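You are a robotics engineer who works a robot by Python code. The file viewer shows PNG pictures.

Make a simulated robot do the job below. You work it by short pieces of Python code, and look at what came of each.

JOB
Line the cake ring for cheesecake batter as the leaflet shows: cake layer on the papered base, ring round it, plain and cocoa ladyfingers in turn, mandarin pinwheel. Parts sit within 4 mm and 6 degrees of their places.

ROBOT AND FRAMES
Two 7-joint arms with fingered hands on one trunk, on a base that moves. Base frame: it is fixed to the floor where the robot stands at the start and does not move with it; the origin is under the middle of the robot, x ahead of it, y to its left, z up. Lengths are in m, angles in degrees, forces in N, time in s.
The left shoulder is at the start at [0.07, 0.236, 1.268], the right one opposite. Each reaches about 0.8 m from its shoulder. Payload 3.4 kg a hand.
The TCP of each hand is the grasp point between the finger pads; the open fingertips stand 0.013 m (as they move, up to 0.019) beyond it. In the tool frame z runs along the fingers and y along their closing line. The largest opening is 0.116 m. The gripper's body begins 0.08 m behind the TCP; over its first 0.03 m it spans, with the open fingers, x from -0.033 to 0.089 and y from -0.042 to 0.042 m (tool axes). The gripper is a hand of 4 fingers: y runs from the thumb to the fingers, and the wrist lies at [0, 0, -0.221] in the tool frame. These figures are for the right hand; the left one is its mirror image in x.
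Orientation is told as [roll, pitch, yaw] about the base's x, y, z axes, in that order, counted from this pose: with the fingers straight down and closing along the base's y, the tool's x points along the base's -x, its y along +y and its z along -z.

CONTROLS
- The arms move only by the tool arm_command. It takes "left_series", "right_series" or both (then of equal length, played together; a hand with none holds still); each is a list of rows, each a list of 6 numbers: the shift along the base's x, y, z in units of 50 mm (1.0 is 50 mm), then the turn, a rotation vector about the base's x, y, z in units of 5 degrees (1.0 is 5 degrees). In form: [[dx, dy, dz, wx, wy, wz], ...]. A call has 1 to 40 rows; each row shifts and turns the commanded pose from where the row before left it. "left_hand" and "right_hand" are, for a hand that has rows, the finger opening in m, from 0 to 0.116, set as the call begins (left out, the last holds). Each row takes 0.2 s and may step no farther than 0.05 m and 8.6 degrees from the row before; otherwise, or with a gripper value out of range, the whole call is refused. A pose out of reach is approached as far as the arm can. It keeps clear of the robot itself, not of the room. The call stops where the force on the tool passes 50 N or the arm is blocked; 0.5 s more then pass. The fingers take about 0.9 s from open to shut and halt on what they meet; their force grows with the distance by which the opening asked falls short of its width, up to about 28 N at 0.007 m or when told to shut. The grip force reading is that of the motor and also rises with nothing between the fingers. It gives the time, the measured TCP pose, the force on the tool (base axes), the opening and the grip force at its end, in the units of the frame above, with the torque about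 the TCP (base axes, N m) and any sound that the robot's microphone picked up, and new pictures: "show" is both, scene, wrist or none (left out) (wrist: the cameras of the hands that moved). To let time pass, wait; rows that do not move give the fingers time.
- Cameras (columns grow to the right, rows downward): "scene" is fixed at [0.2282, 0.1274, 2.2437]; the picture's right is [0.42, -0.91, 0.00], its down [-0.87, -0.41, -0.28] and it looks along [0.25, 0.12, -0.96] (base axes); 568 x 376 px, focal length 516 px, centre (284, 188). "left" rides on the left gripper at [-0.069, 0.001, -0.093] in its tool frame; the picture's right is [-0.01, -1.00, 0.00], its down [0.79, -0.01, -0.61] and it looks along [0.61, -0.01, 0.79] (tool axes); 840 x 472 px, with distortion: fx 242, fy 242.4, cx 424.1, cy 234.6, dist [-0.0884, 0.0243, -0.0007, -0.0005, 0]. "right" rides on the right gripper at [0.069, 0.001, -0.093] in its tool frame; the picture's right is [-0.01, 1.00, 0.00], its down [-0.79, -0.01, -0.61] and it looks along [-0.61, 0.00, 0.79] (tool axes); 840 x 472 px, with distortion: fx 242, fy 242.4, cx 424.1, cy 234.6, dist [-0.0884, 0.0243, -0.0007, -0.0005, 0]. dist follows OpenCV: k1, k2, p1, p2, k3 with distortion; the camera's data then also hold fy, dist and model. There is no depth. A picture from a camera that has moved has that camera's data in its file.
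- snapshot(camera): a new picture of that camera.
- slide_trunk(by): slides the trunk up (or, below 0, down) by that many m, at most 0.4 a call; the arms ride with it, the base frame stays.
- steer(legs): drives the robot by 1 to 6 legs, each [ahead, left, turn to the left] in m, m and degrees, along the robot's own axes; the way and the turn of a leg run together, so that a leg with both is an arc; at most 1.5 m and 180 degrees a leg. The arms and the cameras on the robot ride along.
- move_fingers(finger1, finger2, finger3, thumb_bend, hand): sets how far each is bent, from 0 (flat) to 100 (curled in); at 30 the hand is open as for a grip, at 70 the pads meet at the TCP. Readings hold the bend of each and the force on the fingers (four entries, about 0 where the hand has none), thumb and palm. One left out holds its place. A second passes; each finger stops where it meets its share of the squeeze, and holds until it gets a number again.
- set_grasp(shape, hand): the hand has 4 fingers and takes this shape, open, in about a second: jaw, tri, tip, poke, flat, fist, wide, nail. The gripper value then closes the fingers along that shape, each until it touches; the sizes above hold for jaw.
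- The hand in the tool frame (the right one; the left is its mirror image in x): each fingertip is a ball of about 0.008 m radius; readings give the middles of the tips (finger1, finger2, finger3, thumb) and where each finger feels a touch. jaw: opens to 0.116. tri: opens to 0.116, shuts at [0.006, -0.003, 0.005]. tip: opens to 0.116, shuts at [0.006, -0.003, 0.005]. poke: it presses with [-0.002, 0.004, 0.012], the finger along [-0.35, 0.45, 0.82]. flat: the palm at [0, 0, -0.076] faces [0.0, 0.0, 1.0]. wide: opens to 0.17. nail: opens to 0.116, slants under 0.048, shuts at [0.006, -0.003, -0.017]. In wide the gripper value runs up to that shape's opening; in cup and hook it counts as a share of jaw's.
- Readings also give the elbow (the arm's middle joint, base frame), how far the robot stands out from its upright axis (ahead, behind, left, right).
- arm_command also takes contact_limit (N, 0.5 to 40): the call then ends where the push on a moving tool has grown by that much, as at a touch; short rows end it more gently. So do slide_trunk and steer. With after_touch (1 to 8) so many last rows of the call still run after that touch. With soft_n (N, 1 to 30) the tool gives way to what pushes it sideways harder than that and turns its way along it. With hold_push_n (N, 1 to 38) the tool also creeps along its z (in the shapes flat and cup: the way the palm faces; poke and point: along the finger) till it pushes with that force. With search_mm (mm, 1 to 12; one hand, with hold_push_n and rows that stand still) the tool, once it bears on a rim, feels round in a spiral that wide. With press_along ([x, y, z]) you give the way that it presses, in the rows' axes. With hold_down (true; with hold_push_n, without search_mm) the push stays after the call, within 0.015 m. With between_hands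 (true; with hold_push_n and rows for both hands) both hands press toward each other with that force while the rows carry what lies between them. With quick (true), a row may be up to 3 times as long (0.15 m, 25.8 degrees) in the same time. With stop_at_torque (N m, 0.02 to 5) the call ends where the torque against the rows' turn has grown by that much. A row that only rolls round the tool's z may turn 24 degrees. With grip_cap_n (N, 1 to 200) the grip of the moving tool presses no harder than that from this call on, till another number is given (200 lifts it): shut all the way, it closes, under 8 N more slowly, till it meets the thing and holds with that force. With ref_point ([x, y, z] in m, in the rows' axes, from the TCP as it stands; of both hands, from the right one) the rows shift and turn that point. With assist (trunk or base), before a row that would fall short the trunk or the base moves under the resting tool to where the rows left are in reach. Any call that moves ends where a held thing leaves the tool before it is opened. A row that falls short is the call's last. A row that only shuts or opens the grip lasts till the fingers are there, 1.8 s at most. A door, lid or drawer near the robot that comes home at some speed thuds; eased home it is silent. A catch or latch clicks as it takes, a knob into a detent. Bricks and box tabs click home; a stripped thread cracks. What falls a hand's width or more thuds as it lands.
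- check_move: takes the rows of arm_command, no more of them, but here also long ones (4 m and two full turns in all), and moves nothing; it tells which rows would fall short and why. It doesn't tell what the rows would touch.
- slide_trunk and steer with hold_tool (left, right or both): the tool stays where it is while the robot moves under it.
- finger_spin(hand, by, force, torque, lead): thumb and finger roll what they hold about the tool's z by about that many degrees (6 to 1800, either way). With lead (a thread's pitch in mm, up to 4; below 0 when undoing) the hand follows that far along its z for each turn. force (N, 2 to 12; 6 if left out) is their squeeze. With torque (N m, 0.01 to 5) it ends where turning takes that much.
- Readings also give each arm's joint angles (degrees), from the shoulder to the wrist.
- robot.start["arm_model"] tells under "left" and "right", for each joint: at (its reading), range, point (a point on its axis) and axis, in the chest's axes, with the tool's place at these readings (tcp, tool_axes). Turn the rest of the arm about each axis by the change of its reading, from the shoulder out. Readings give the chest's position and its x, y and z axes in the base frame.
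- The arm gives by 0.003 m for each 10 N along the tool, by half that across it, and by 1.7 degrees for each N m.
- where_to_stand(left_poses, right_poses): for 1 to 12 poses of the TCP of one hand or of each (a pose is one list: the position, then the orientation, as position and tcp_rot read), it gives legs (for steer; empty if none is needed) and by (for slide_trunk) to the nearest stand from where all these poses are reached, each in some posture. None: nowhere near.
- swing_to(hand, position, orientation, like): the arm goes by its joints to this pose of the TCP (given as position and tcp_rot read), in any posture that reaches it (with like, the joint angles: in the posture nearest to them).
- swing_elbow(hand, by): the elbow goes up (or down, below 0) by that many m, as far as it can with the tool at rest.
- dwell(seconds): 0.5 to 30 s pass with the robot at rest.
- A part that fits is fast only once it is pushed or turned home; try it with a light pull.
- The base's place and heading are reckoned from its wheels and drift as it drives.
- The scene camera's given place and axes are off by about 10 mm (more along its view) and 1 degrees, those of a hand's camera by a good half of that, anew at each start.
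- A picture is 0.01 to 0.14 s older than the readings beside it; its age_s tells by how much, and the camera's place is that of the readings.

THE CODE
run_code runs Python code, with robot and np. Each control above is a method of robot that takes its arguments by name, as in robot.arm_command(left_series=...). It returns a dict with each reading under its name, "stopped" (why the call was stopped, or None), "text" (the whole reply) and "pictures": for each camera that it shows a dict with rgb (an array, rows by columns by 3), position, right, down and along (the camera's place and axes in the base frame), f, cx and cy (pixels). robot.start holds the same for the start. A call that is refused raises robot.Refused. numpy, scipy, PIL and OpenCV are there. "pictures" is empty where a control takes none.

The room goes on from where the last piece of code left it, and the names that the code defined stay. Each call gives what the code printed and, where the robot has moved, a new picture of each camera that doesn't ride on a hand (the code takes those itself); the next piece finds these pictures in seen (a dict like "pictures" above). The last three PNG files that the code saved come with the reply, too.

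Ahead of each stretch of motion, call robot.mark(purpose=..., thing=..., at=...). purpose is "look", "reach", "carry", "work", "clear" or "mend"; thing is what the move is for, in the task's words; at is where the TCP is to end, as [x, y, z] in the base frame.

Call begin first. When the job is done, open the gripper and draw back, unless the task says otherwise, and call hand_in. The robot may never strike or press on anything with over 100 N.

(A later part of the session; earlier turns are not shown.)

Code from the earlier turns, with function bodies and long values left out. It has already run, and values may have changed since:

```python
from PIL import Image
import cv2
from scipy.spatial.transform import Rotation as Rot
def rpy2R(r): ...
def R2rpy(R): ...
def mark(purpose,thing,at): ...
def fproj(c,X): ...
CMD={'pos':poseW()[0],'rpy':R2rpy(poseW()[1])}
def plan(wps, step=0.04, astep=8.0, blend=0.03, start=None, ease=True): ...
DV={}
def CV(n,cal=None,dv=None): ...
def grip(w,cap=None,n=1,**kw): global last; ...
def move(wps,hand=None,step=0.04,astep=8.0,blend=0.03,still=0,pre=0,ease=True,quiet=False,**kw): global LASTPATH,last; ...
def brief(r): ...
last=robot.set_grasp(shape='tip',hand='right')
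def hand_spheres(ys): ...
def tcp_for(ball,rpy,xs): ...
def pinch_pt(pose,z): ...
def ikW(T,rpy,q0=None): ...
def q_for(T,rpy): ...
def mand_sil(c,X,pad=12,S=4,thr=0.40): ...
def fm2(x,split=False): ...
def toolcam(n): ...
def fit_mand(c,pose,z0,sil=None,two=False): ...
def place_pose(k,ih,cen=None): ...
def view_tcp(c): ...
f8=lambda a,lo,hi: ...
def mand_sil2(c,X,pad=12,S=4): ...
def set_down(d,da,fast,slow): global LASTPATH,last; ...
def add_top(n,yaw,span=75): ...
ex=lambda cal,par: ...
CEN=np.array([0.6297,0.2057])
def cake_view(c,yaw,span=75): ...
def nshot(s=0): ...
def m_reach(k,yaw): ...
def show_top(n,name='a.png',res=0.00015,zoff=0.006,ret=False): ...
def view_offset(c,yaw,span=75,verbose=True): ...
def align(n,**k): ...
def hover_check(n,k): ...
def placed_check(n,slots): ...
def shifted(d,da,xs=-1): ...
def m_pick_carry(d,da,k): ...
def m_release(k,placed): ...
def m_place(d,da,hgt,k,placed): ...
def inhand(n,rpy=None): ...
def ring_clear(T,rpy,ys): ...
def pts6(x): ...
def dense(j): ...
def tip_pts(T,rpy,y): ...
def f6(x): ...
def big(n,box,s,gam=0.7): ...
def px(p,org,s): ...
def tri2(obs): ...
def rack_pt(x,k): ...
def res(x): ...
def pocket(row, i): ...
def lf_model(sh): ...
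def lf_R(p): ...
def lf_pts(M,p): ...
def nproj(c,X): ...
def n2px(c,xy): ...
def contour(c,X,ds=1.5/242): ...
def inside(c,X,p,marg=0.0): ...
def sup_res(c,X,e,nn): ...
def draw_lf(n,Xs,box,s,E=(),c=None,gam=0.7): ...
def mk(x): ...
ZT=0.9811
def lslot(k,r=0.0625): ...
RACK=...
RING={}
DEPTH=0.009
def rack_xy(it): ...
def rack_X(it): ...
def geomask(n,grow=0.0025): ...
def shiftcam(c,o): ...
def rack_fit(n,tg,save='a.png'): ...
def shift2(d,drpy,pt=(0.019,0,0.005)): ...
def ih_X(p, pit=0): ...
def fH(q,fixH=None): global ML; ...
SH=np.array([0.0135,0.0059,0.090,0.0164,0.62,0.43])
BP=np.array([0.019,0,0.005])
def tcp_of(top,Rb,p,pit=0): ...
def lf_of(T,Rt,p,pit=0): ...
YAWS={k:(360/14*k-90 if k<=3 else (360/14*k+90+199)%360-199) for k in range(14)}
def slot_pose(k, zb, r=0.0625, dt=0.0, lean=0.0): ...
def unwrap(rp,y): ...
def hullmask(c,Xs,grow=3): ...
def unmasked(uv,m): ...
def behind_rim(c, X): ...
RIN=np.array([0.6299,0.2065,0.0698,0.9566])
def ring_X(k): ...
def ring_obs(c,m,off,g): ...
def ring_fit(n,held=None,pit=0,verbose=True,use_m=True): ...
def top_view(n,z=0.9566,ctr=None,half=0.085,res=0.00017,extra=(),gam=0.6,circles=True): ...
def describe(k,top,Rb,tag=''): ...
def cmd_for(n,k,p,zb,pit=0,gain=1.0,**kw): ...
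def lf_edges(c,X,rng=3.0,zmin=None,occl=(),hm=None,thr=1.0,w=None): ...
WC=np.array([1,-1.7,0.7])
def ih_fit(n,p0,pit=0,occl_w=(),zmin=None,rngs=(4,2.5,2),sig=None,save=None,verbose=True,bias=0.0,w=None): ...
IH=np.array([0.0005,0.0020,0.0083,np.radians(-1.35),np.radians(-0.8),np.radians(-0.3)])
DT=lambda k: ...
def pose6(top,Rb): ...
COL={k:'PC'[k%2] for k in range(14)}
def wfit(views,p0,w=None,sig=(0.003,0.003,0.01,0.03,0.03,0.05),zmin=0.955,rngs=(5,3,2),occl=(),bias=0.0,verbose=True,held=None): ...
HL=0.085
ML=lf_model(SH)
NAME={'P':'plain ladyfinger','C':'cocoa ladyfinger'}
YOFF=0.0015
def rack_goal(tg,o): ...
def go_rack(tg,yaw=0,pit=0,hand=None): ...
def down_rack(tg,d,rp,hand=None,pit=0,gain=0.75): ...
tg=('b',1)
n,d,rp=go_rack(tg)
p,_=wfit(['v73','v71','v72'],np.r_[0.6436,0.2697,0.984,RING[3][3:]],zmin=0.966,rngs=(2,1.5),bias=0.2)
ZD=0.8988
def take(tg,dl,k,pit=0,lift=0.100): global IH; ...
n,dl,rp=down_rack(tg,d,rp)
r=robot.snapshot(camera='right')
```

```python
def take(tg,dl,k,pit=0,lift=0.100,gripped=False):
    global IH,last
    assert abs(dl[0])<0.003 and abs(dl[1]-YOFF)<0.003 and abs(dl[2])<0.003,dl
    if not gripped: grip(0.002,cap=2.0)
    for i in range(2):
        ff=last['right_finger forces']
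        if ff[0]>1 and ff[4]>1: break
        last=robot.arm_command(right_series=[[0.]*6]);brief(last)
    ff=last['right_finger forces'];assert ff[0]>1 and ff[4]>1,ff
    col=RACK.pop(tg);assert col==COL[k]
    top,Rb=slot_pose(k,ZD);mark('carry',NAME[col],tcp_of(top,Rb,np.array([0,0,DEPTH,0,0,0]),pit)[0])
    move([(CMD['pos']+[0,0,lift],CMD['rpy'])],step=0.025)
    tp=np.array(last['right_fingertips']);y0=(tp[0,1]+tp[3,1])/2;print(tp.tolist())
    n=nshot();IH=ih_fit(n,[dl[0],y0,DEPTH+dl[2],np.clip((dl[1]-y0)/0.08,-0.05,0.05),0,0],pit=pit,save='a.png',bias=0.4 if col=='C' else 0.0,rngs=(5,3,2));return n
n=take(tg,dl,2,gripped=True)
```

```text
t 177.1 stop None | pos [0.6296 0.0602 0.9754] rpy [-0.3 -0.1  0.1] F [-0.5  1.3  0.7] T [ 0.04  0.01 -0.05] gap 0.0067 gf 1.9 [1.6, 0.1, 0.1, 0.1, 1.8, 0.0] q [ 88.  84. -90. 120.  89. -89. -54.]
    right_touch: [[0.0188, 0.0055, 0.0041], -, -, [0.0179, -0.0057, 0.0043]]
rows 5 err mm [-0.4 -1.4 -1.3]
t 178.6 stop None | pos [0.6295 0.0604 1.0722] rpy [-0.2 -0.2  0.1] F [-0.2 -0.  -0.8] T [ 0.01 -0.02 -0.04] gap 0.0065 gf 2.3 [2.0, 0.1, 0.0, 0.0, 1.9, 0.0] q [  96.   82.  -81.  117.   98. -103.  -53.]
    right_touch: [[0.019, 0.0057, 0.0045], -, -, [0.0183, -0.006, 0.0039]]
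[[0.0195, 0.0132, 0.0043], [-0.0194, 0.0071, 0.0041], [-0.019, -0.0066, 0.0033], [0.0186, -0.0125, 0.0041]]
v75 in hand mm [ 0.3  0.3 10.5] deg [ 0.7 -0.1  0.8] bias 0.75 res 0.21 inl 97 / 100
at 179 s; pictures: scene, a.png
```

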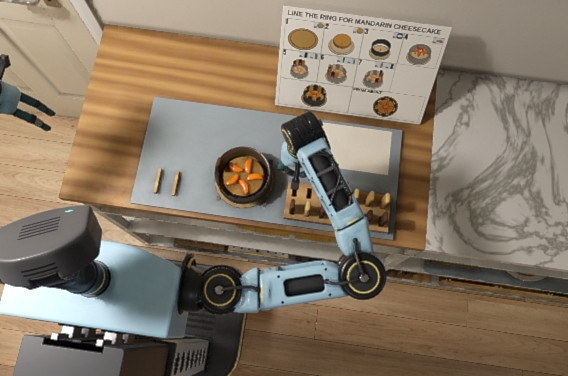

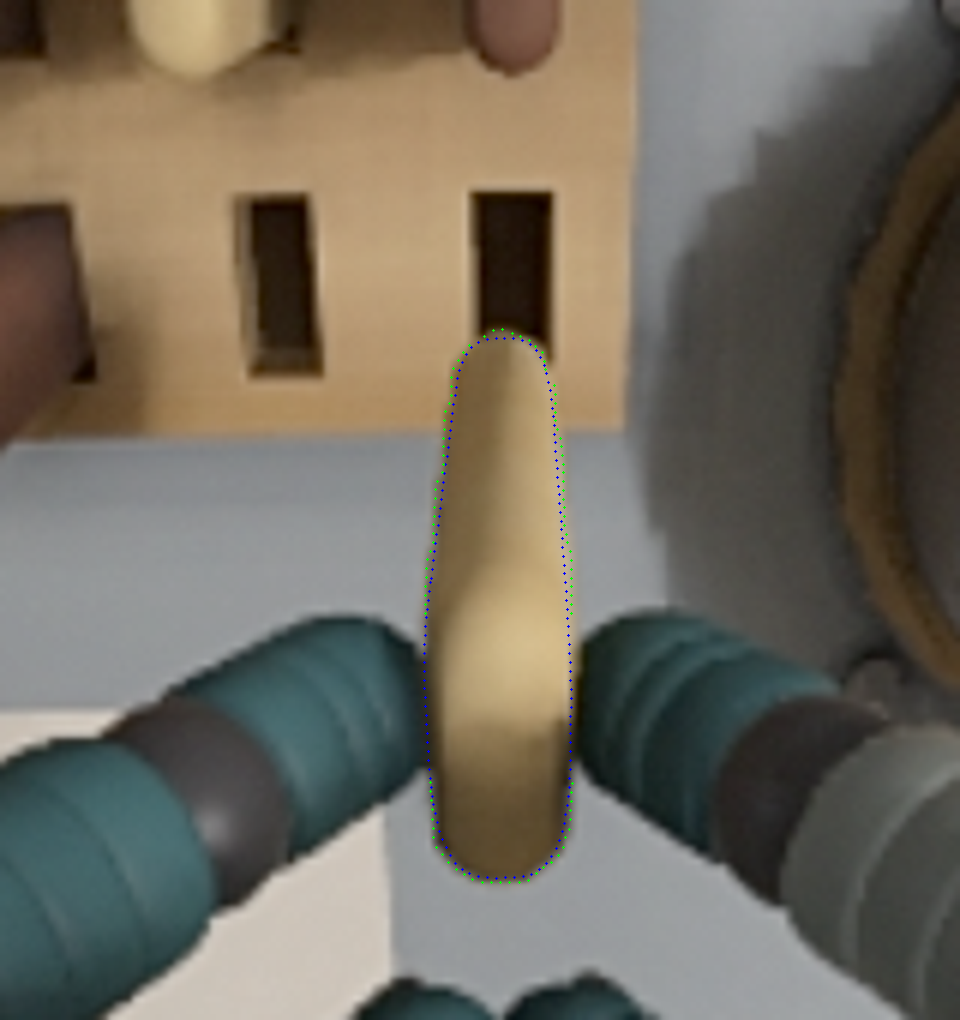

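```python
YOFF=0.0005
from scipy.spatial import cKDTree
def dense(M):
    ring=M[:60].copy();out=[M]
    for z in np.linspace(-0.016,-HL+0.016,22): r=ring.copy();r[:,2]=z;out.append(r)
    return np.vstack(out)
MD=dense(ML)
def obstacles():
    O=[lf_pts(MD,RING[k]) for k in RING]+[lf_pts(MD,np.r_[rack_xy(it),ZT,0,0,0]) for it in RACK]
    return cKDTree(np.vstack(O))
def path_clear(path,held=None,pit=0,ys=(0.013,0.007,0.007,0.013),skip=0):
    tr=obstacles();H=hand_spheres(ys);best=[9,9,9]
    Xh=None if held is None else ((MD[::3]+held[:3])@Rot.from_euler('xyz',held[3:6]).as_matrix().T)@rpy2R([0,pit,0])+BP
    for a,b in zip(path[skip:-1],path[skip+1:]):
        for t in (0.25,0.5,0.75,1):
            x=a+t*(b-a);R=rpy2R(x[3:]);best[0]=min(best[0],(tr.query(x[:3]+H[:,:3]@R.T)[0]-H[:,3]).min())
            if Xh is not None:
                X=x[:3]+Xh@R.T;best[1]=min(best[1],tr.query(X)[0].min())
                rr=np.linalg.norm(X[:,:2]-RIN[:2],axis=1);best[2]=min(best[2],np.hypot(np.maximum(np.abs(rr-0.0717)-0.0017,0),np.maximum(X[:,2]-0.958,0)).min())
    print('clear mm: hand-biscuits %.1f held-biscuits %.1f held-ring %.1f'%tuple(np.array(best)*1000));return np.array(best)
SIDE=lambda k:(-1 if k<=3 else 1)   # the empty side, along the CCW tangent
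def carry(k,pit=0,off=0.005,zb=0.966):
    top,Rb=slot_pose(k,zb,lean=0.3,dt=DT(k)+SIDE(k)*off,r=0.0624);T,Rt=tcp_of(top,Rb,IH,pit);o=unwrap(R2rpy(Rt),YAWS[k])+[0.35,0,0]
    wps=[([T[0],T[1],max(CMD['pos'][2],T[2]+0.012)],o),(T,o)];cl=path_clear(plan(wps,0.04,8.4,0.03),IH,pit);assert cl.min()>0.0035,cl
    move(wps,step=0.04,astep=8.4,blend=0.03);return look(k,pit)
def look(k,pit=0,zmin=None):
    n=nshot();c=ring_fit(n,IH,pit);T,Rt=view_tcp(c)
    p=ih_fit(n,IH,pit,occl_w=[ring_X(j) for j in RING if (j-k)%14 in ((1,2) if k<=3 else (12,13))],zmin=zmin,w=WC if COL[k]=='C' else None,rngs=(2,1.5),bias=0.0 if COL[k]=='C' else 0.5,sig=np.array([0.0004,0.001,0.0002,0.01,0.01,0.02]))
    describe(k,*lf_of(T,Rt,IH,pit),'held')
    Xs=[T+ih_X(IH,pit)@Rt.T]+[ring_X(j) for j in RING if (j-k)%14 in (1,2,12,13)]
    box=(320,40,520,240) if pit==0 else (320,60,520,300)
    Image.fromarray(np.hstack([draw_lf(n,Xs,box,4,gam=0.6),np.array(big(n,box,4,0.6))])).save('b.png');return n
n=carry(2)
```

```text
clear mm: hand-biscuits 55.3 held-biscuits 7.4 held-ring 9.2
rows 7 err mm [0.7 0.3 3. ]
t 180.7 stop None | pos [0.6874 0.2401 1.0485] rpy [ -1.1  -0.1 -39.5] F [-0.1  0.   0.3] T [ 0.01  0.03 -0.01] gap 0.0065 gf 2.0 [2.0, 0.0, 0.0, 0.1, 1.9, 0.0] q [100.  47. -90. 107.  98. -96.  10.]
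    right_touch: [[0.0188, 0.0056, 0.0051], -, -, [0.018, -0.006, 0.0034]]
v76 cam off [-0.   1.4  0.2] res 0.17 [(75, 0.0), (36, -0.0), (72, -0.1)]
v76 in hand mm [ 0.2  0.7 10.5] deg [0.8 0.3 0.7] bias -0.31 res 0.29 inl 80 / 98
held slot 2: foot r 62.3 t -4.4 z 70.4 | top r 63.0 t -4.0 | lean out 0.5 ccw 0.3 yaw -0.1
at 181 s; pictures: scene, b.png
```

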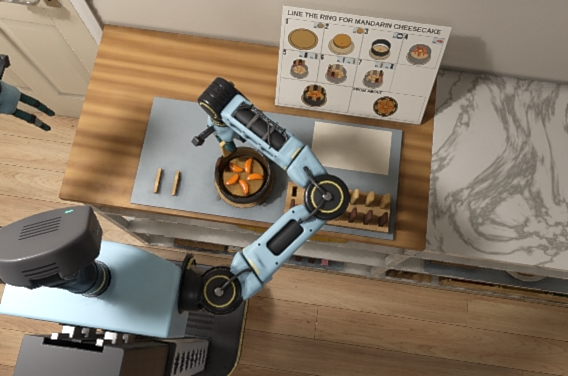

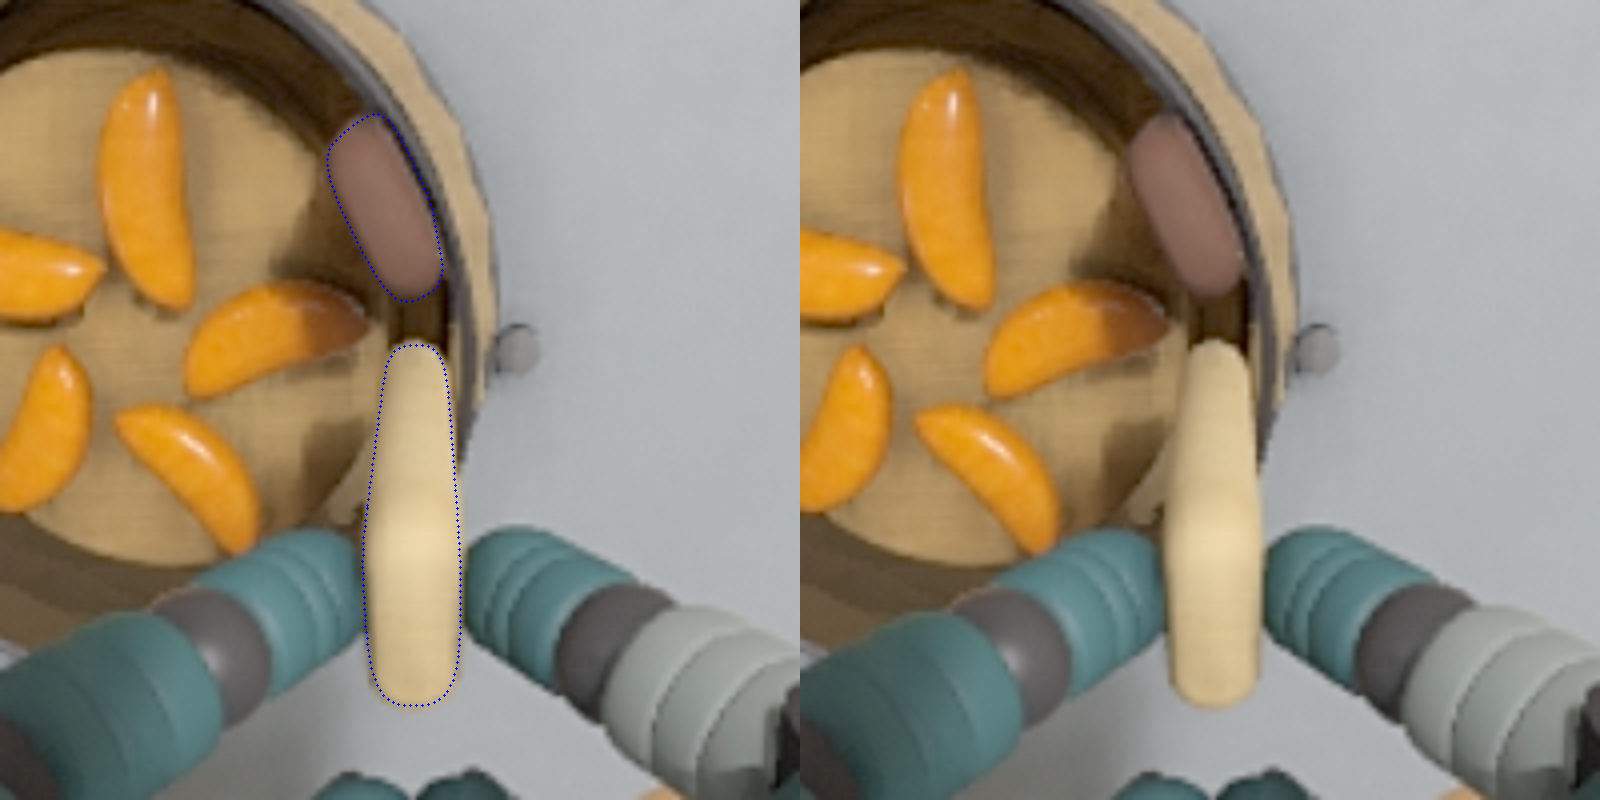

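```python
def insert(n,k,pit=0,off=0.0015,zb=None,gain=0.65,step=0.012,r=0.0625):
    zb=ZD+0.004 if zb is None else zb
    T,Rt=view_tcp(CV(n));e=(T-CMD['pos'])[:2]
    T1,o1=cmd_for(n,k,IH,zb,pit,lean=0.3,dt=DT(k)+SIDE(k)*off,r=r,gain=0.6);T1[:2]+=(1-gain)*e
    print('shift mm',((T1-CMD['pos'])*1000).round(1),(o1-CMD['rpy']).round(1))
    move([([T1[0],T1[1],CMD['pos'][2]-0.010],o1),(T1,o1)],step=step,blend=0.005);return look(k,pit,zmin=0.94)
n=insert(n,2)
p,_=wfit([n],RING[3],w=WC,zmin=0.96,rngs=(3,2),sig=(0.003,0.003,0.0001,0.01,0.01,0.05),held=(IH,0));describe(3,p[:3],lf_R(p))
```

```text
shift mm [ -2.5   2.1 -66.5] [0.1 0.2 0.1]
rows 7 err mm [-1.  -0.9  3.3]
t 182.8 stop None | pos [0.6832 0.2411 0.9823] rpy [ -0.8   0.3 -39.5] F [-0.3 -0.1  0.1] T [-0.02  0.04 -0.02] gap 0.0065 gf 1.9 [2.0, 0.0, 0.1, 0.0, 2.0, 0.1] q [ 92.  48. -93. 109.  91. -89.  11.]
    right_touch: [[0.0184, 0.0064, 0.005], -, -, [0.0179, -0.0056, 0.0047]]
v77 cam off [-0.3 -0.2  0.4] res 0.21 [(58, 0.2), (46, -0.0), (73, -0.1)]
v77 in hand mm [ 0.3  0.3 10.5] deg [ 0.9 -0.   1.1] bias 0.5 res 0.29 inl 52 / 56
held slot 2: foot r 61.9 t -0.5 z 4.3 | top r 62.2 t -0.7 | lean out 0.2 ccw -0.1 yaw -0.1
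top [0.6437 0.2698 0.9838] res 0.25 inl 33 / 40
 slot 3: foot r 63.4 t 0.5 z 0.0 | top r 65.6 t 0.6 | lean out 1.5 ccw 0.1 yaw 2.5
at 183 s; pictures: scene, b.png
```

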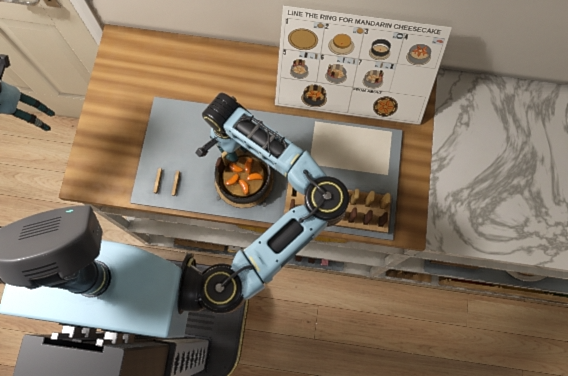

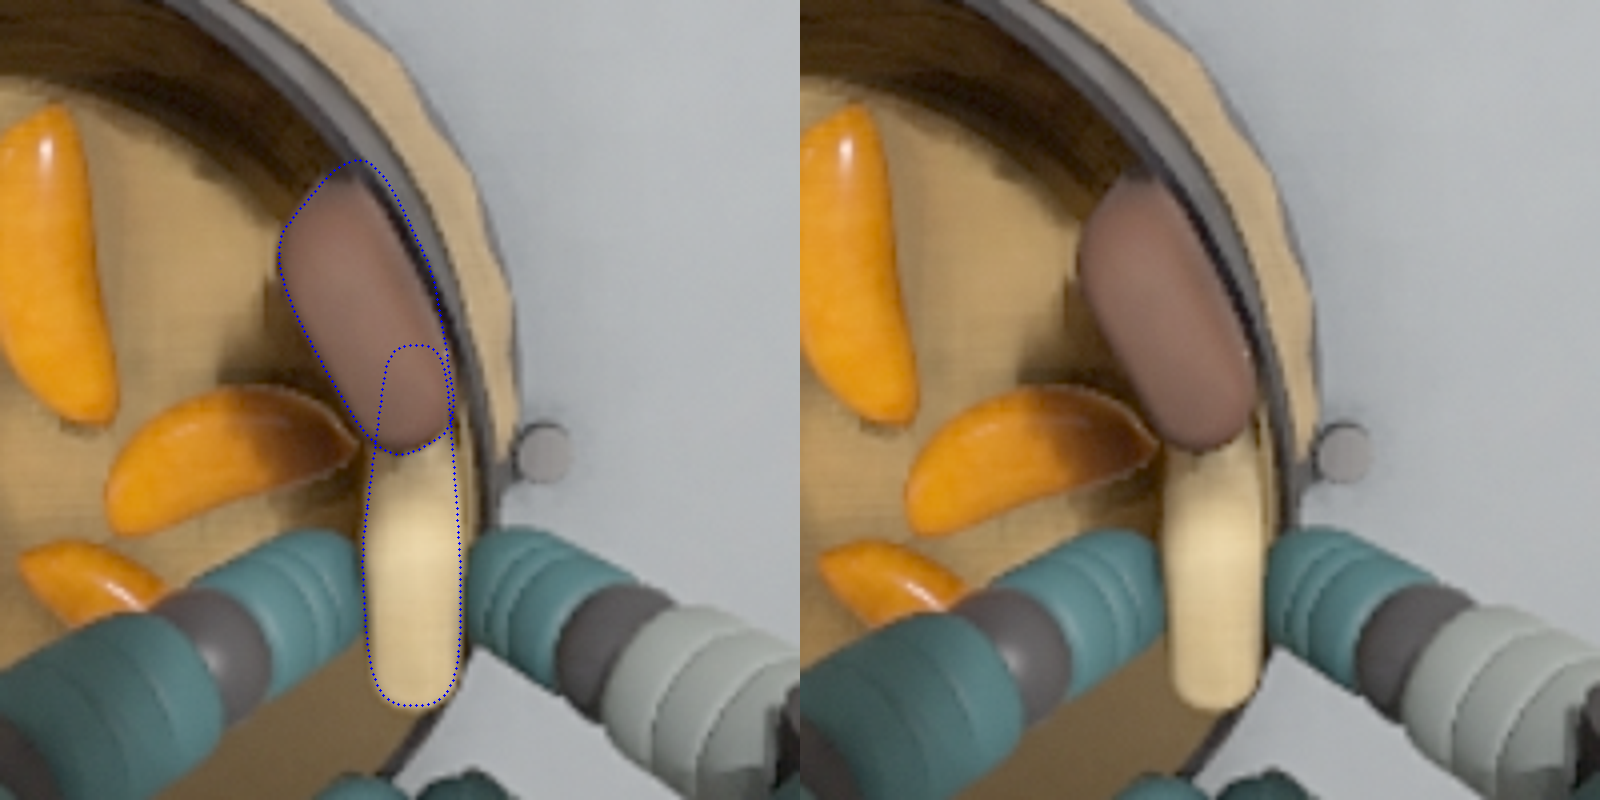

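```python
def state(n,k,pit=0):
    T,Rt=view_tcp(CV(n));top,Rb=lf_of(T,Rt,IH,pit);ph=np.radians(360/14*k);er=np.array([np.cos(ph),np.sin(ph),0]);et=np.array([-np.sin(ph),np.cos(ph),0]);bot=top-Rb[:,2]*HL-np.r_[CEN,ZD]
    return top,Rb,np.array([bot@er,bot@et,bot[2]])
def seat(n,k,pit=0,r=0.0626,dt=None):
    dt=DT(k) if dt is None else dt
    T1,o1=cmd_for(n,k,IH,ZD-0.0003,pit,lean=0.3,dt=dt,r=r,gain=0.0);print('shift mm',((T1-CMD['pos'])*1000).round(1))
    move([([T1[0],T1[1],T1[2]+0.0025],o1),(T1,o1)],step=0.003,blend=0.001);return look(k,pit,zmin=0.94)
def release(n,k,pit=0,op=0.024,tol=0.0012):
    top,Rb,s=state(n,k,pit)
    if abs(s[1]-DT(k))>tol or abs(s[0]-0.0626)>0.0016 or s[2]>0.002: print('NOT RELEASED',s);return n
    mark('clear',NAME[COL[k]],CMD['pos']+[0,0,0.04]);grip(op,n=1)
    p0=pose6(np.r_[top[:2],ZD+HL],Rb);RING[k]=p0
    n=nshot();ring_fit(n);nb=[ring_X(j) for j in RING if (j-k)%14 in ((1,2) if k<=3 else (12,13))]
    p,ni=wfit([n],p0,w=WC if COL[k]=='C' else None,zmin=0.962,rngs=(5,3,2),sig=(0.003,0.003,0.0001,0.008,0.005,0.04),occl=nb,bias=0.0 if COL[k]=='C' else 0.4);describe(k,p[:3],lf_R(p),'stands')
    if ni>20: RING[k]=p
    box=(320,40,520,240) if pit==0 else (320,60,520,300)
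    Image.fromarray(np.hstack([draw_lf(n,[ring_X(k)]+nb,box,4,gam=0.6),np.array(big(n,box,4,0.6))])).save('c.png');return n
n=seat(n,2);n=release(n,2)
```

```text
shift mm [-0.3  1.1 -4.6]
rows 3 err mm [ 1.2 -0.2  2.4]
t 183.7 stop None | pos [0.6852 0.2429 0.9768] rpy [ -0.8   0.3 -39.5] F [-0.   0.2  0.9] T [ 0.01  0.02 -0.01] gap 0.0065 gf 1.5 [2.2, 0.1, 0.1, 0.1, 2.0, 0.0] q [ 92.  48. -94. 109.  91. -88.  11.]
    right_touch: [[0.019, 0.006, 0.0048], -, -, [0.0183, -0.0061, 0.0041]]
v78 cam off [-1.2 -0.3  1. ] res 0.23 [(59, 0.1), (52, -0.0), (73, -0.1)]
v78 in hand mm [ 0.5  0.5 10.5] deg [ 1.1 -0.1  0.6] bias 0.47 res 0.21 inl 40 / 45
held slot 2: foot r 63.3 t 0.4 z -0.6 | top r 63.5 t 0.3 | lean out 0.2 ccw -0.1 yaw -0.1
t 184.9 stop None | pos [0.6852 0.2426 0.9764] rpy [ -0.8   0.3 -39.5] F [-0.3 -0.3 -0.1] T [ 0.    0.01 -0.02] gap 0.024 gf 0.1 [0.1, 0.1, 0.1, 0.0, 0.0, 0.0] q [ 92.  48. -94. 109.  91. -88.  11.]
tips [[0.0187, 0.0197, 0.0052], [-0.0184, 0.0194, 0.0051], [-0.0195, -0.0203, 0.004], [0.0182, -0.0202, 0.0047]]
v79 cam off [-1.2 -0.4  1. ] res 0.21 [(65, 0.1), (52, -0.0), (77, -0.1)]
top [0.6679 0.2582 0.9838] res 0.56 inl 55 / 77
stands slot 2: foot r 64.6 t 3.0 z -0.0 | top r 64.9 t 2.9 | lean out 0.2 ccw -0.1 yaw -0.3
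at 185 s; pictures: scene, b.png, c.png
```

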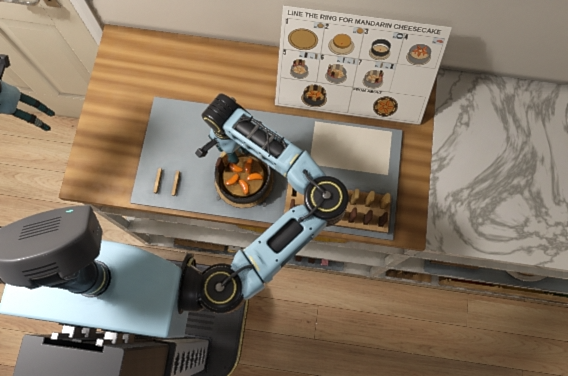

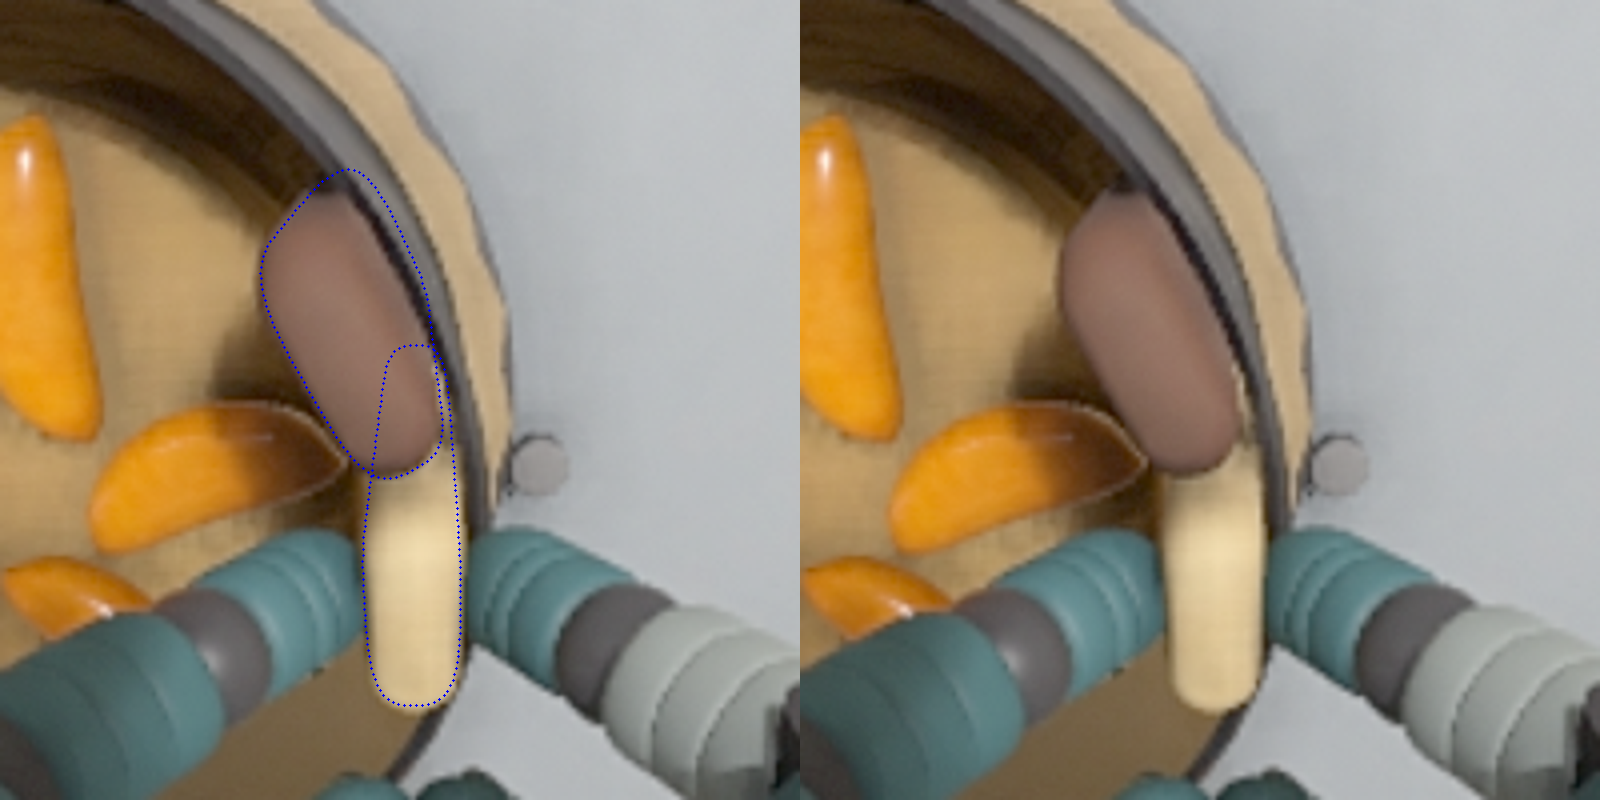

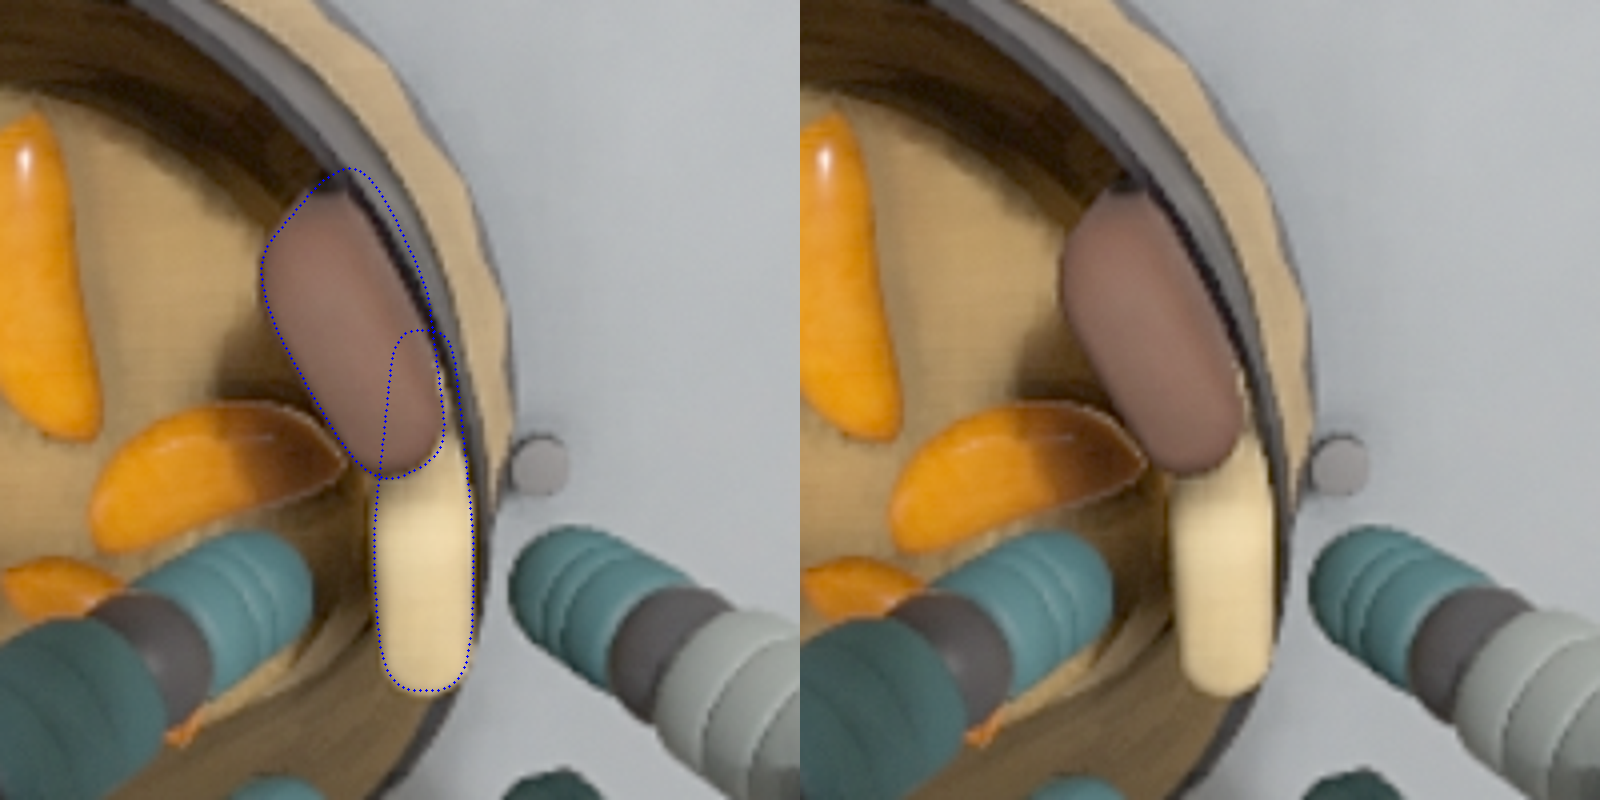

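```python
tg=('f',1);n,d,rp=go_rack(tg)
dvr=DV[n].copy();ring_fit(n)
p,_=wfit([n,'v79'],RING[2],zmin=0.964,rngs=(4,2,1.5),bias=0.4,occl=[ring_X(3)] and (),sig=(0.003,0.003,0.01,0.03,0.03,0.05));describe(2,p[:3],lf_R(p))
Image.fromarray(draw_lf(n,[lf_pts(ML,p),ring_X(3)],(520,100,800,340),5)).save('b.png')
```

```text
rows 8 err mm [-1.8 -1.2  1.7]
t 187.1 stop None | pos [0.5778 0.0614 1.0058] rpy [ 0.2 -0.3 -0. ] F [ 0.8  0.6 -0.5] T [-0.01 -0.02  0.04] gap 0.0239 gf 0.1 [0.0, 0.0, 0.0, 0.1, 0.1, 0.1] q [ 94.  94. -89. 131.  93. -94. -52.]
v80 cam off [-0.7  1.8 -0.3] res 0.23 [(('f', 1), 70), (('f', 2), 36), (('f', 3), 60), (('f', 4), 99), (('b', 4), 33)] target off [-0.   0.1] | to go mm [  2.5   0.6 -29.5] rpy [ 0.2 -0.2 -0. ]
v80 cam off [-0.2  1.4  0.1] res 0.08 [(16, -0.3), (11, 0.1), (36, -0.0)]
top [0.6681 0.2581 0.984 ] res 0.51 inl 98 / 130
 slot 2: foot r 64.6 t 3.5 z 0.2 | top r 64.9 t 2.6 | lean out 0.2 ccw -0.6 yaw -0.3
at 187 s; pictures: scene, a.png, b.png
```

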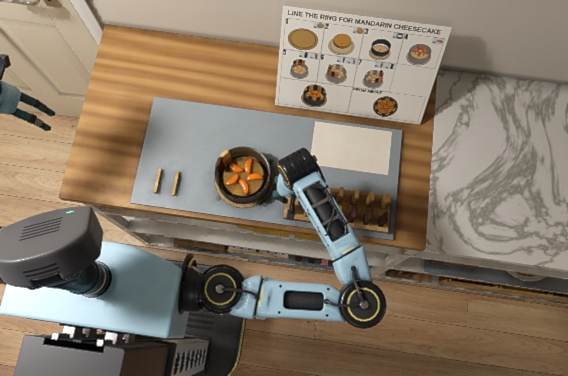

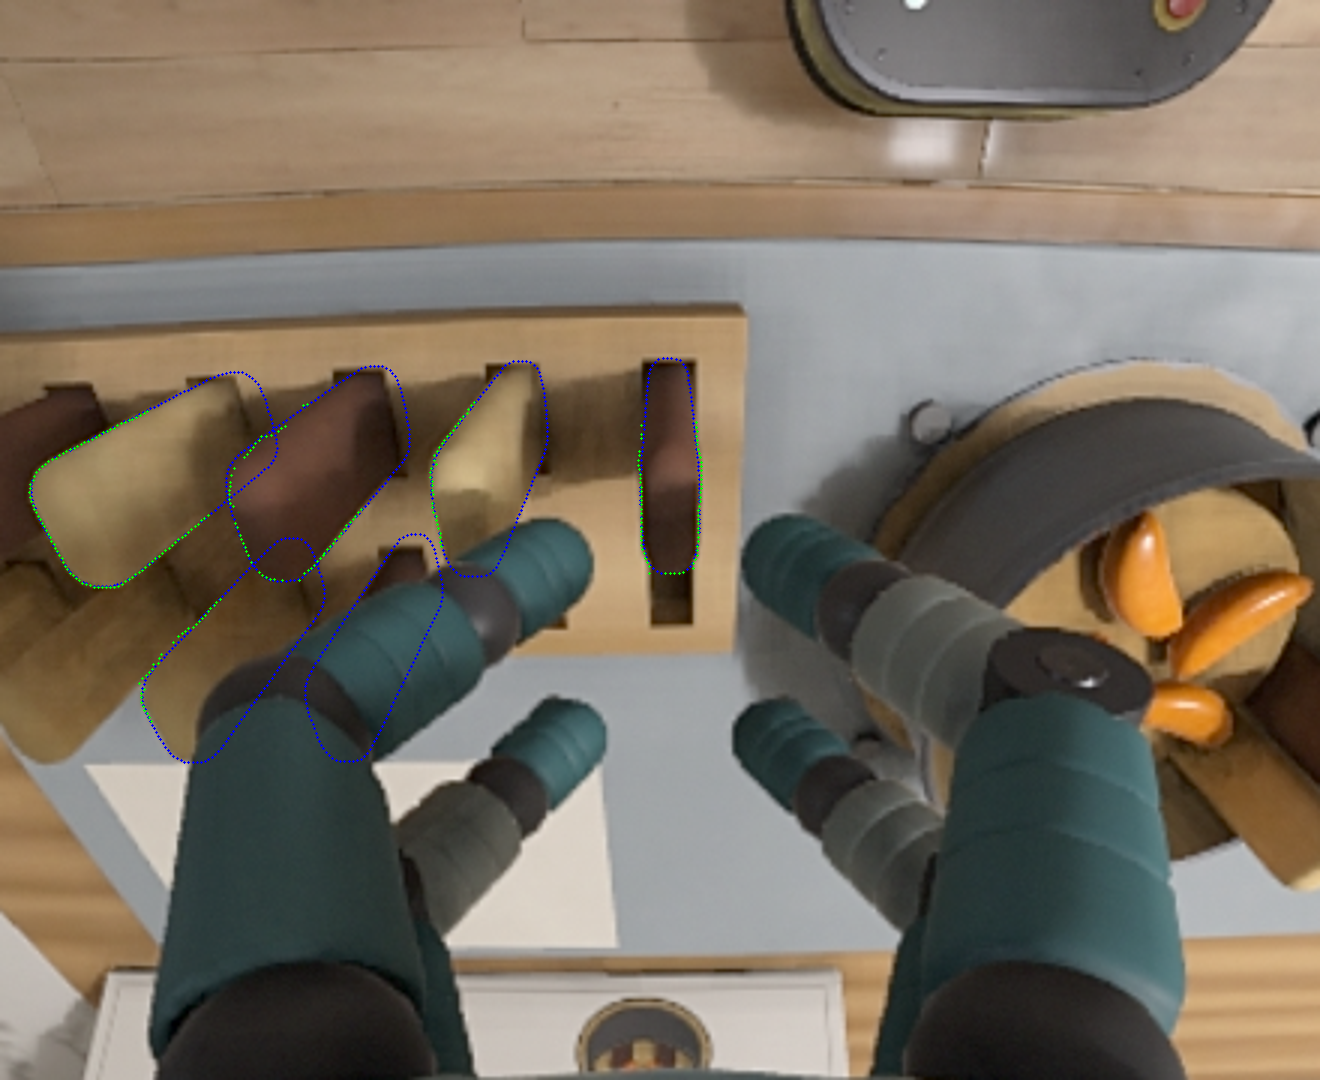

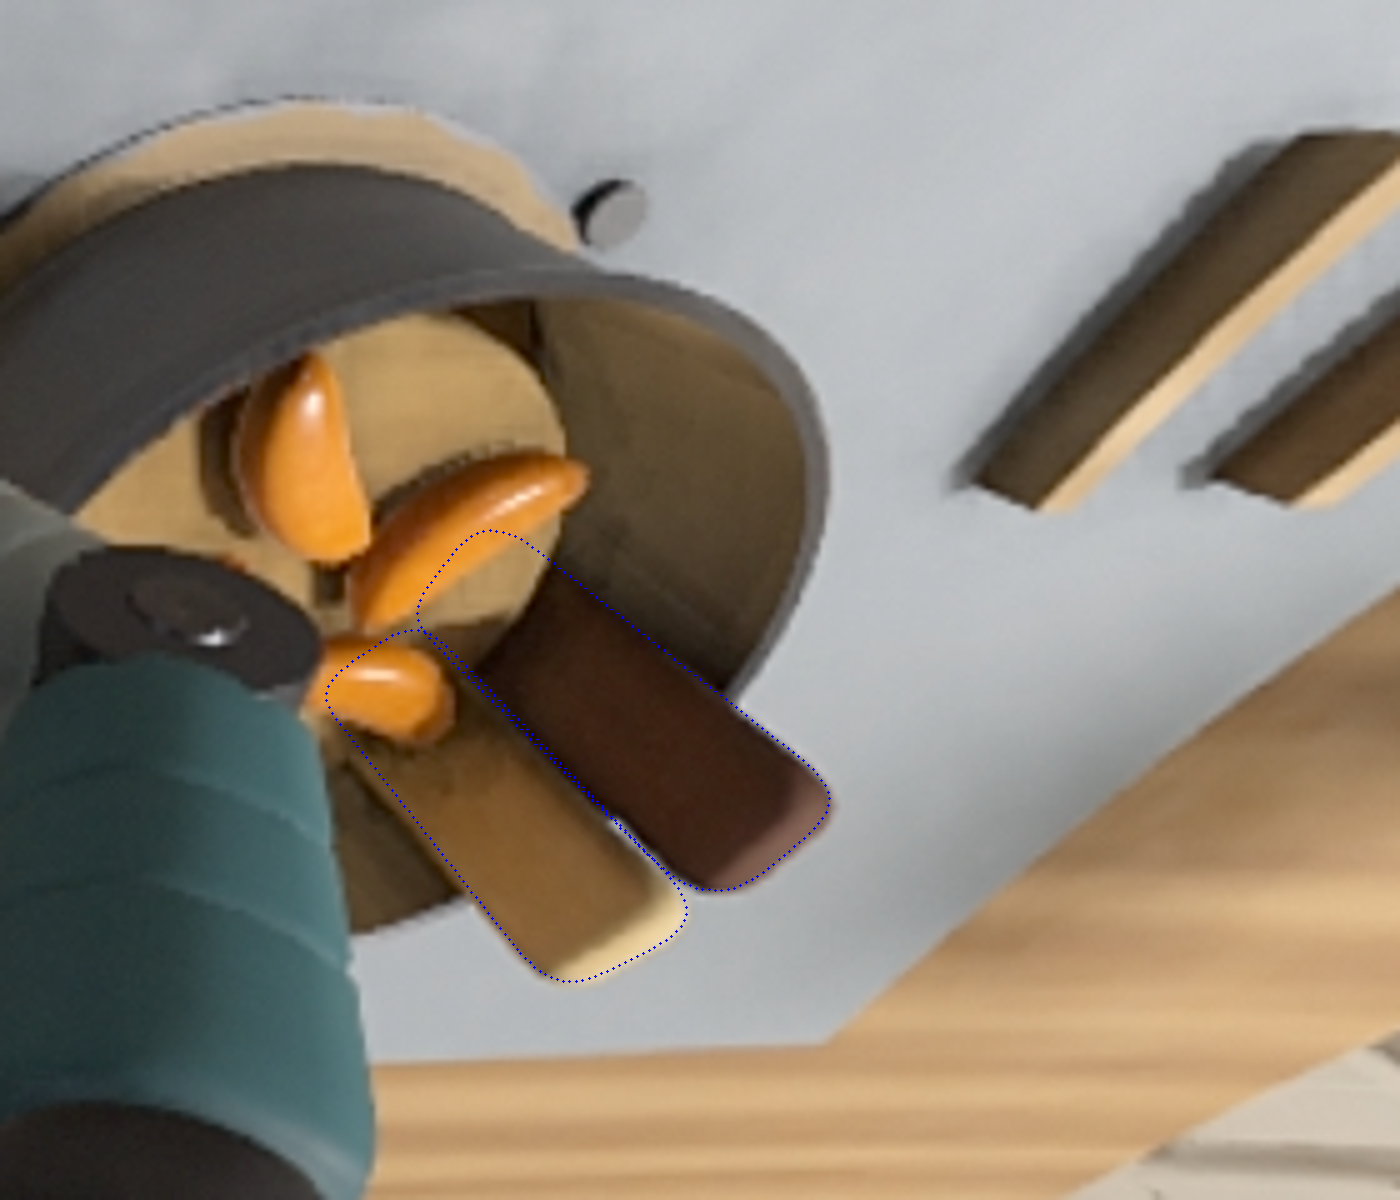

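```python
def unroll(n,phis,r=0.0585,z=(0.92,0.992),res=0.00012,gam=0.55):
    c=CV(n);ph=np.radians(np.arange(phis[1],phis[0],-np.degrees(res/r)));zz=np.arange(z[1],z[0],-res)
    X=np.stack(np.broadcast_arrays(CEN[0]+r*np.cos(ph)[None],CEN[1]+r*np.sin(ph)[None],zz[:,None]),-1);m=fproj(c,X).astype(np.float32)
    im=cv2.remap(c['rgb'],m[...,0],m[...,1],cv2.INTER_CUBIC);im=(255*(im/255.)**gam).astype(np.uint8)
    for k in range(-14,28):
        a=(k+0.5)*360/14
        if phis[0]<a<phis[1]:
            x=int((phis[1]-a)/np.degrees(res/r));im[::6,x]=(0,0,255)
    return im
Image.fromarray(unroll(n,(25,103),r=0.0635)).resize((1440,1200),Image.BICUBIC).save('a.png')
p,_=wfit([n,'v79'],RING[2],zmin=0.93,rngs=(4,2,1.5),bias=0.4,sig=(0.003,0.003,0.01,0.03,0.03,0.05));describe(2,p[:3],lf_R(p))
Image.fromarray(draw_lf(n,[lf_pts(ML,p),ring_X(3)],(570,190,700,310),10,gam=0.5)).save('b.png')
```

```text
top [0.668  0.2583 0.984 ] res 0.47 inl 144 / 191
 slot 2: foot r 64.0 t 0.7 z 0.2 | top r 65.0 t 2.8 | lean out 0.6 ccw 1.4 yaw 0.1
at 187 s; pictures: a.png, b.png
```

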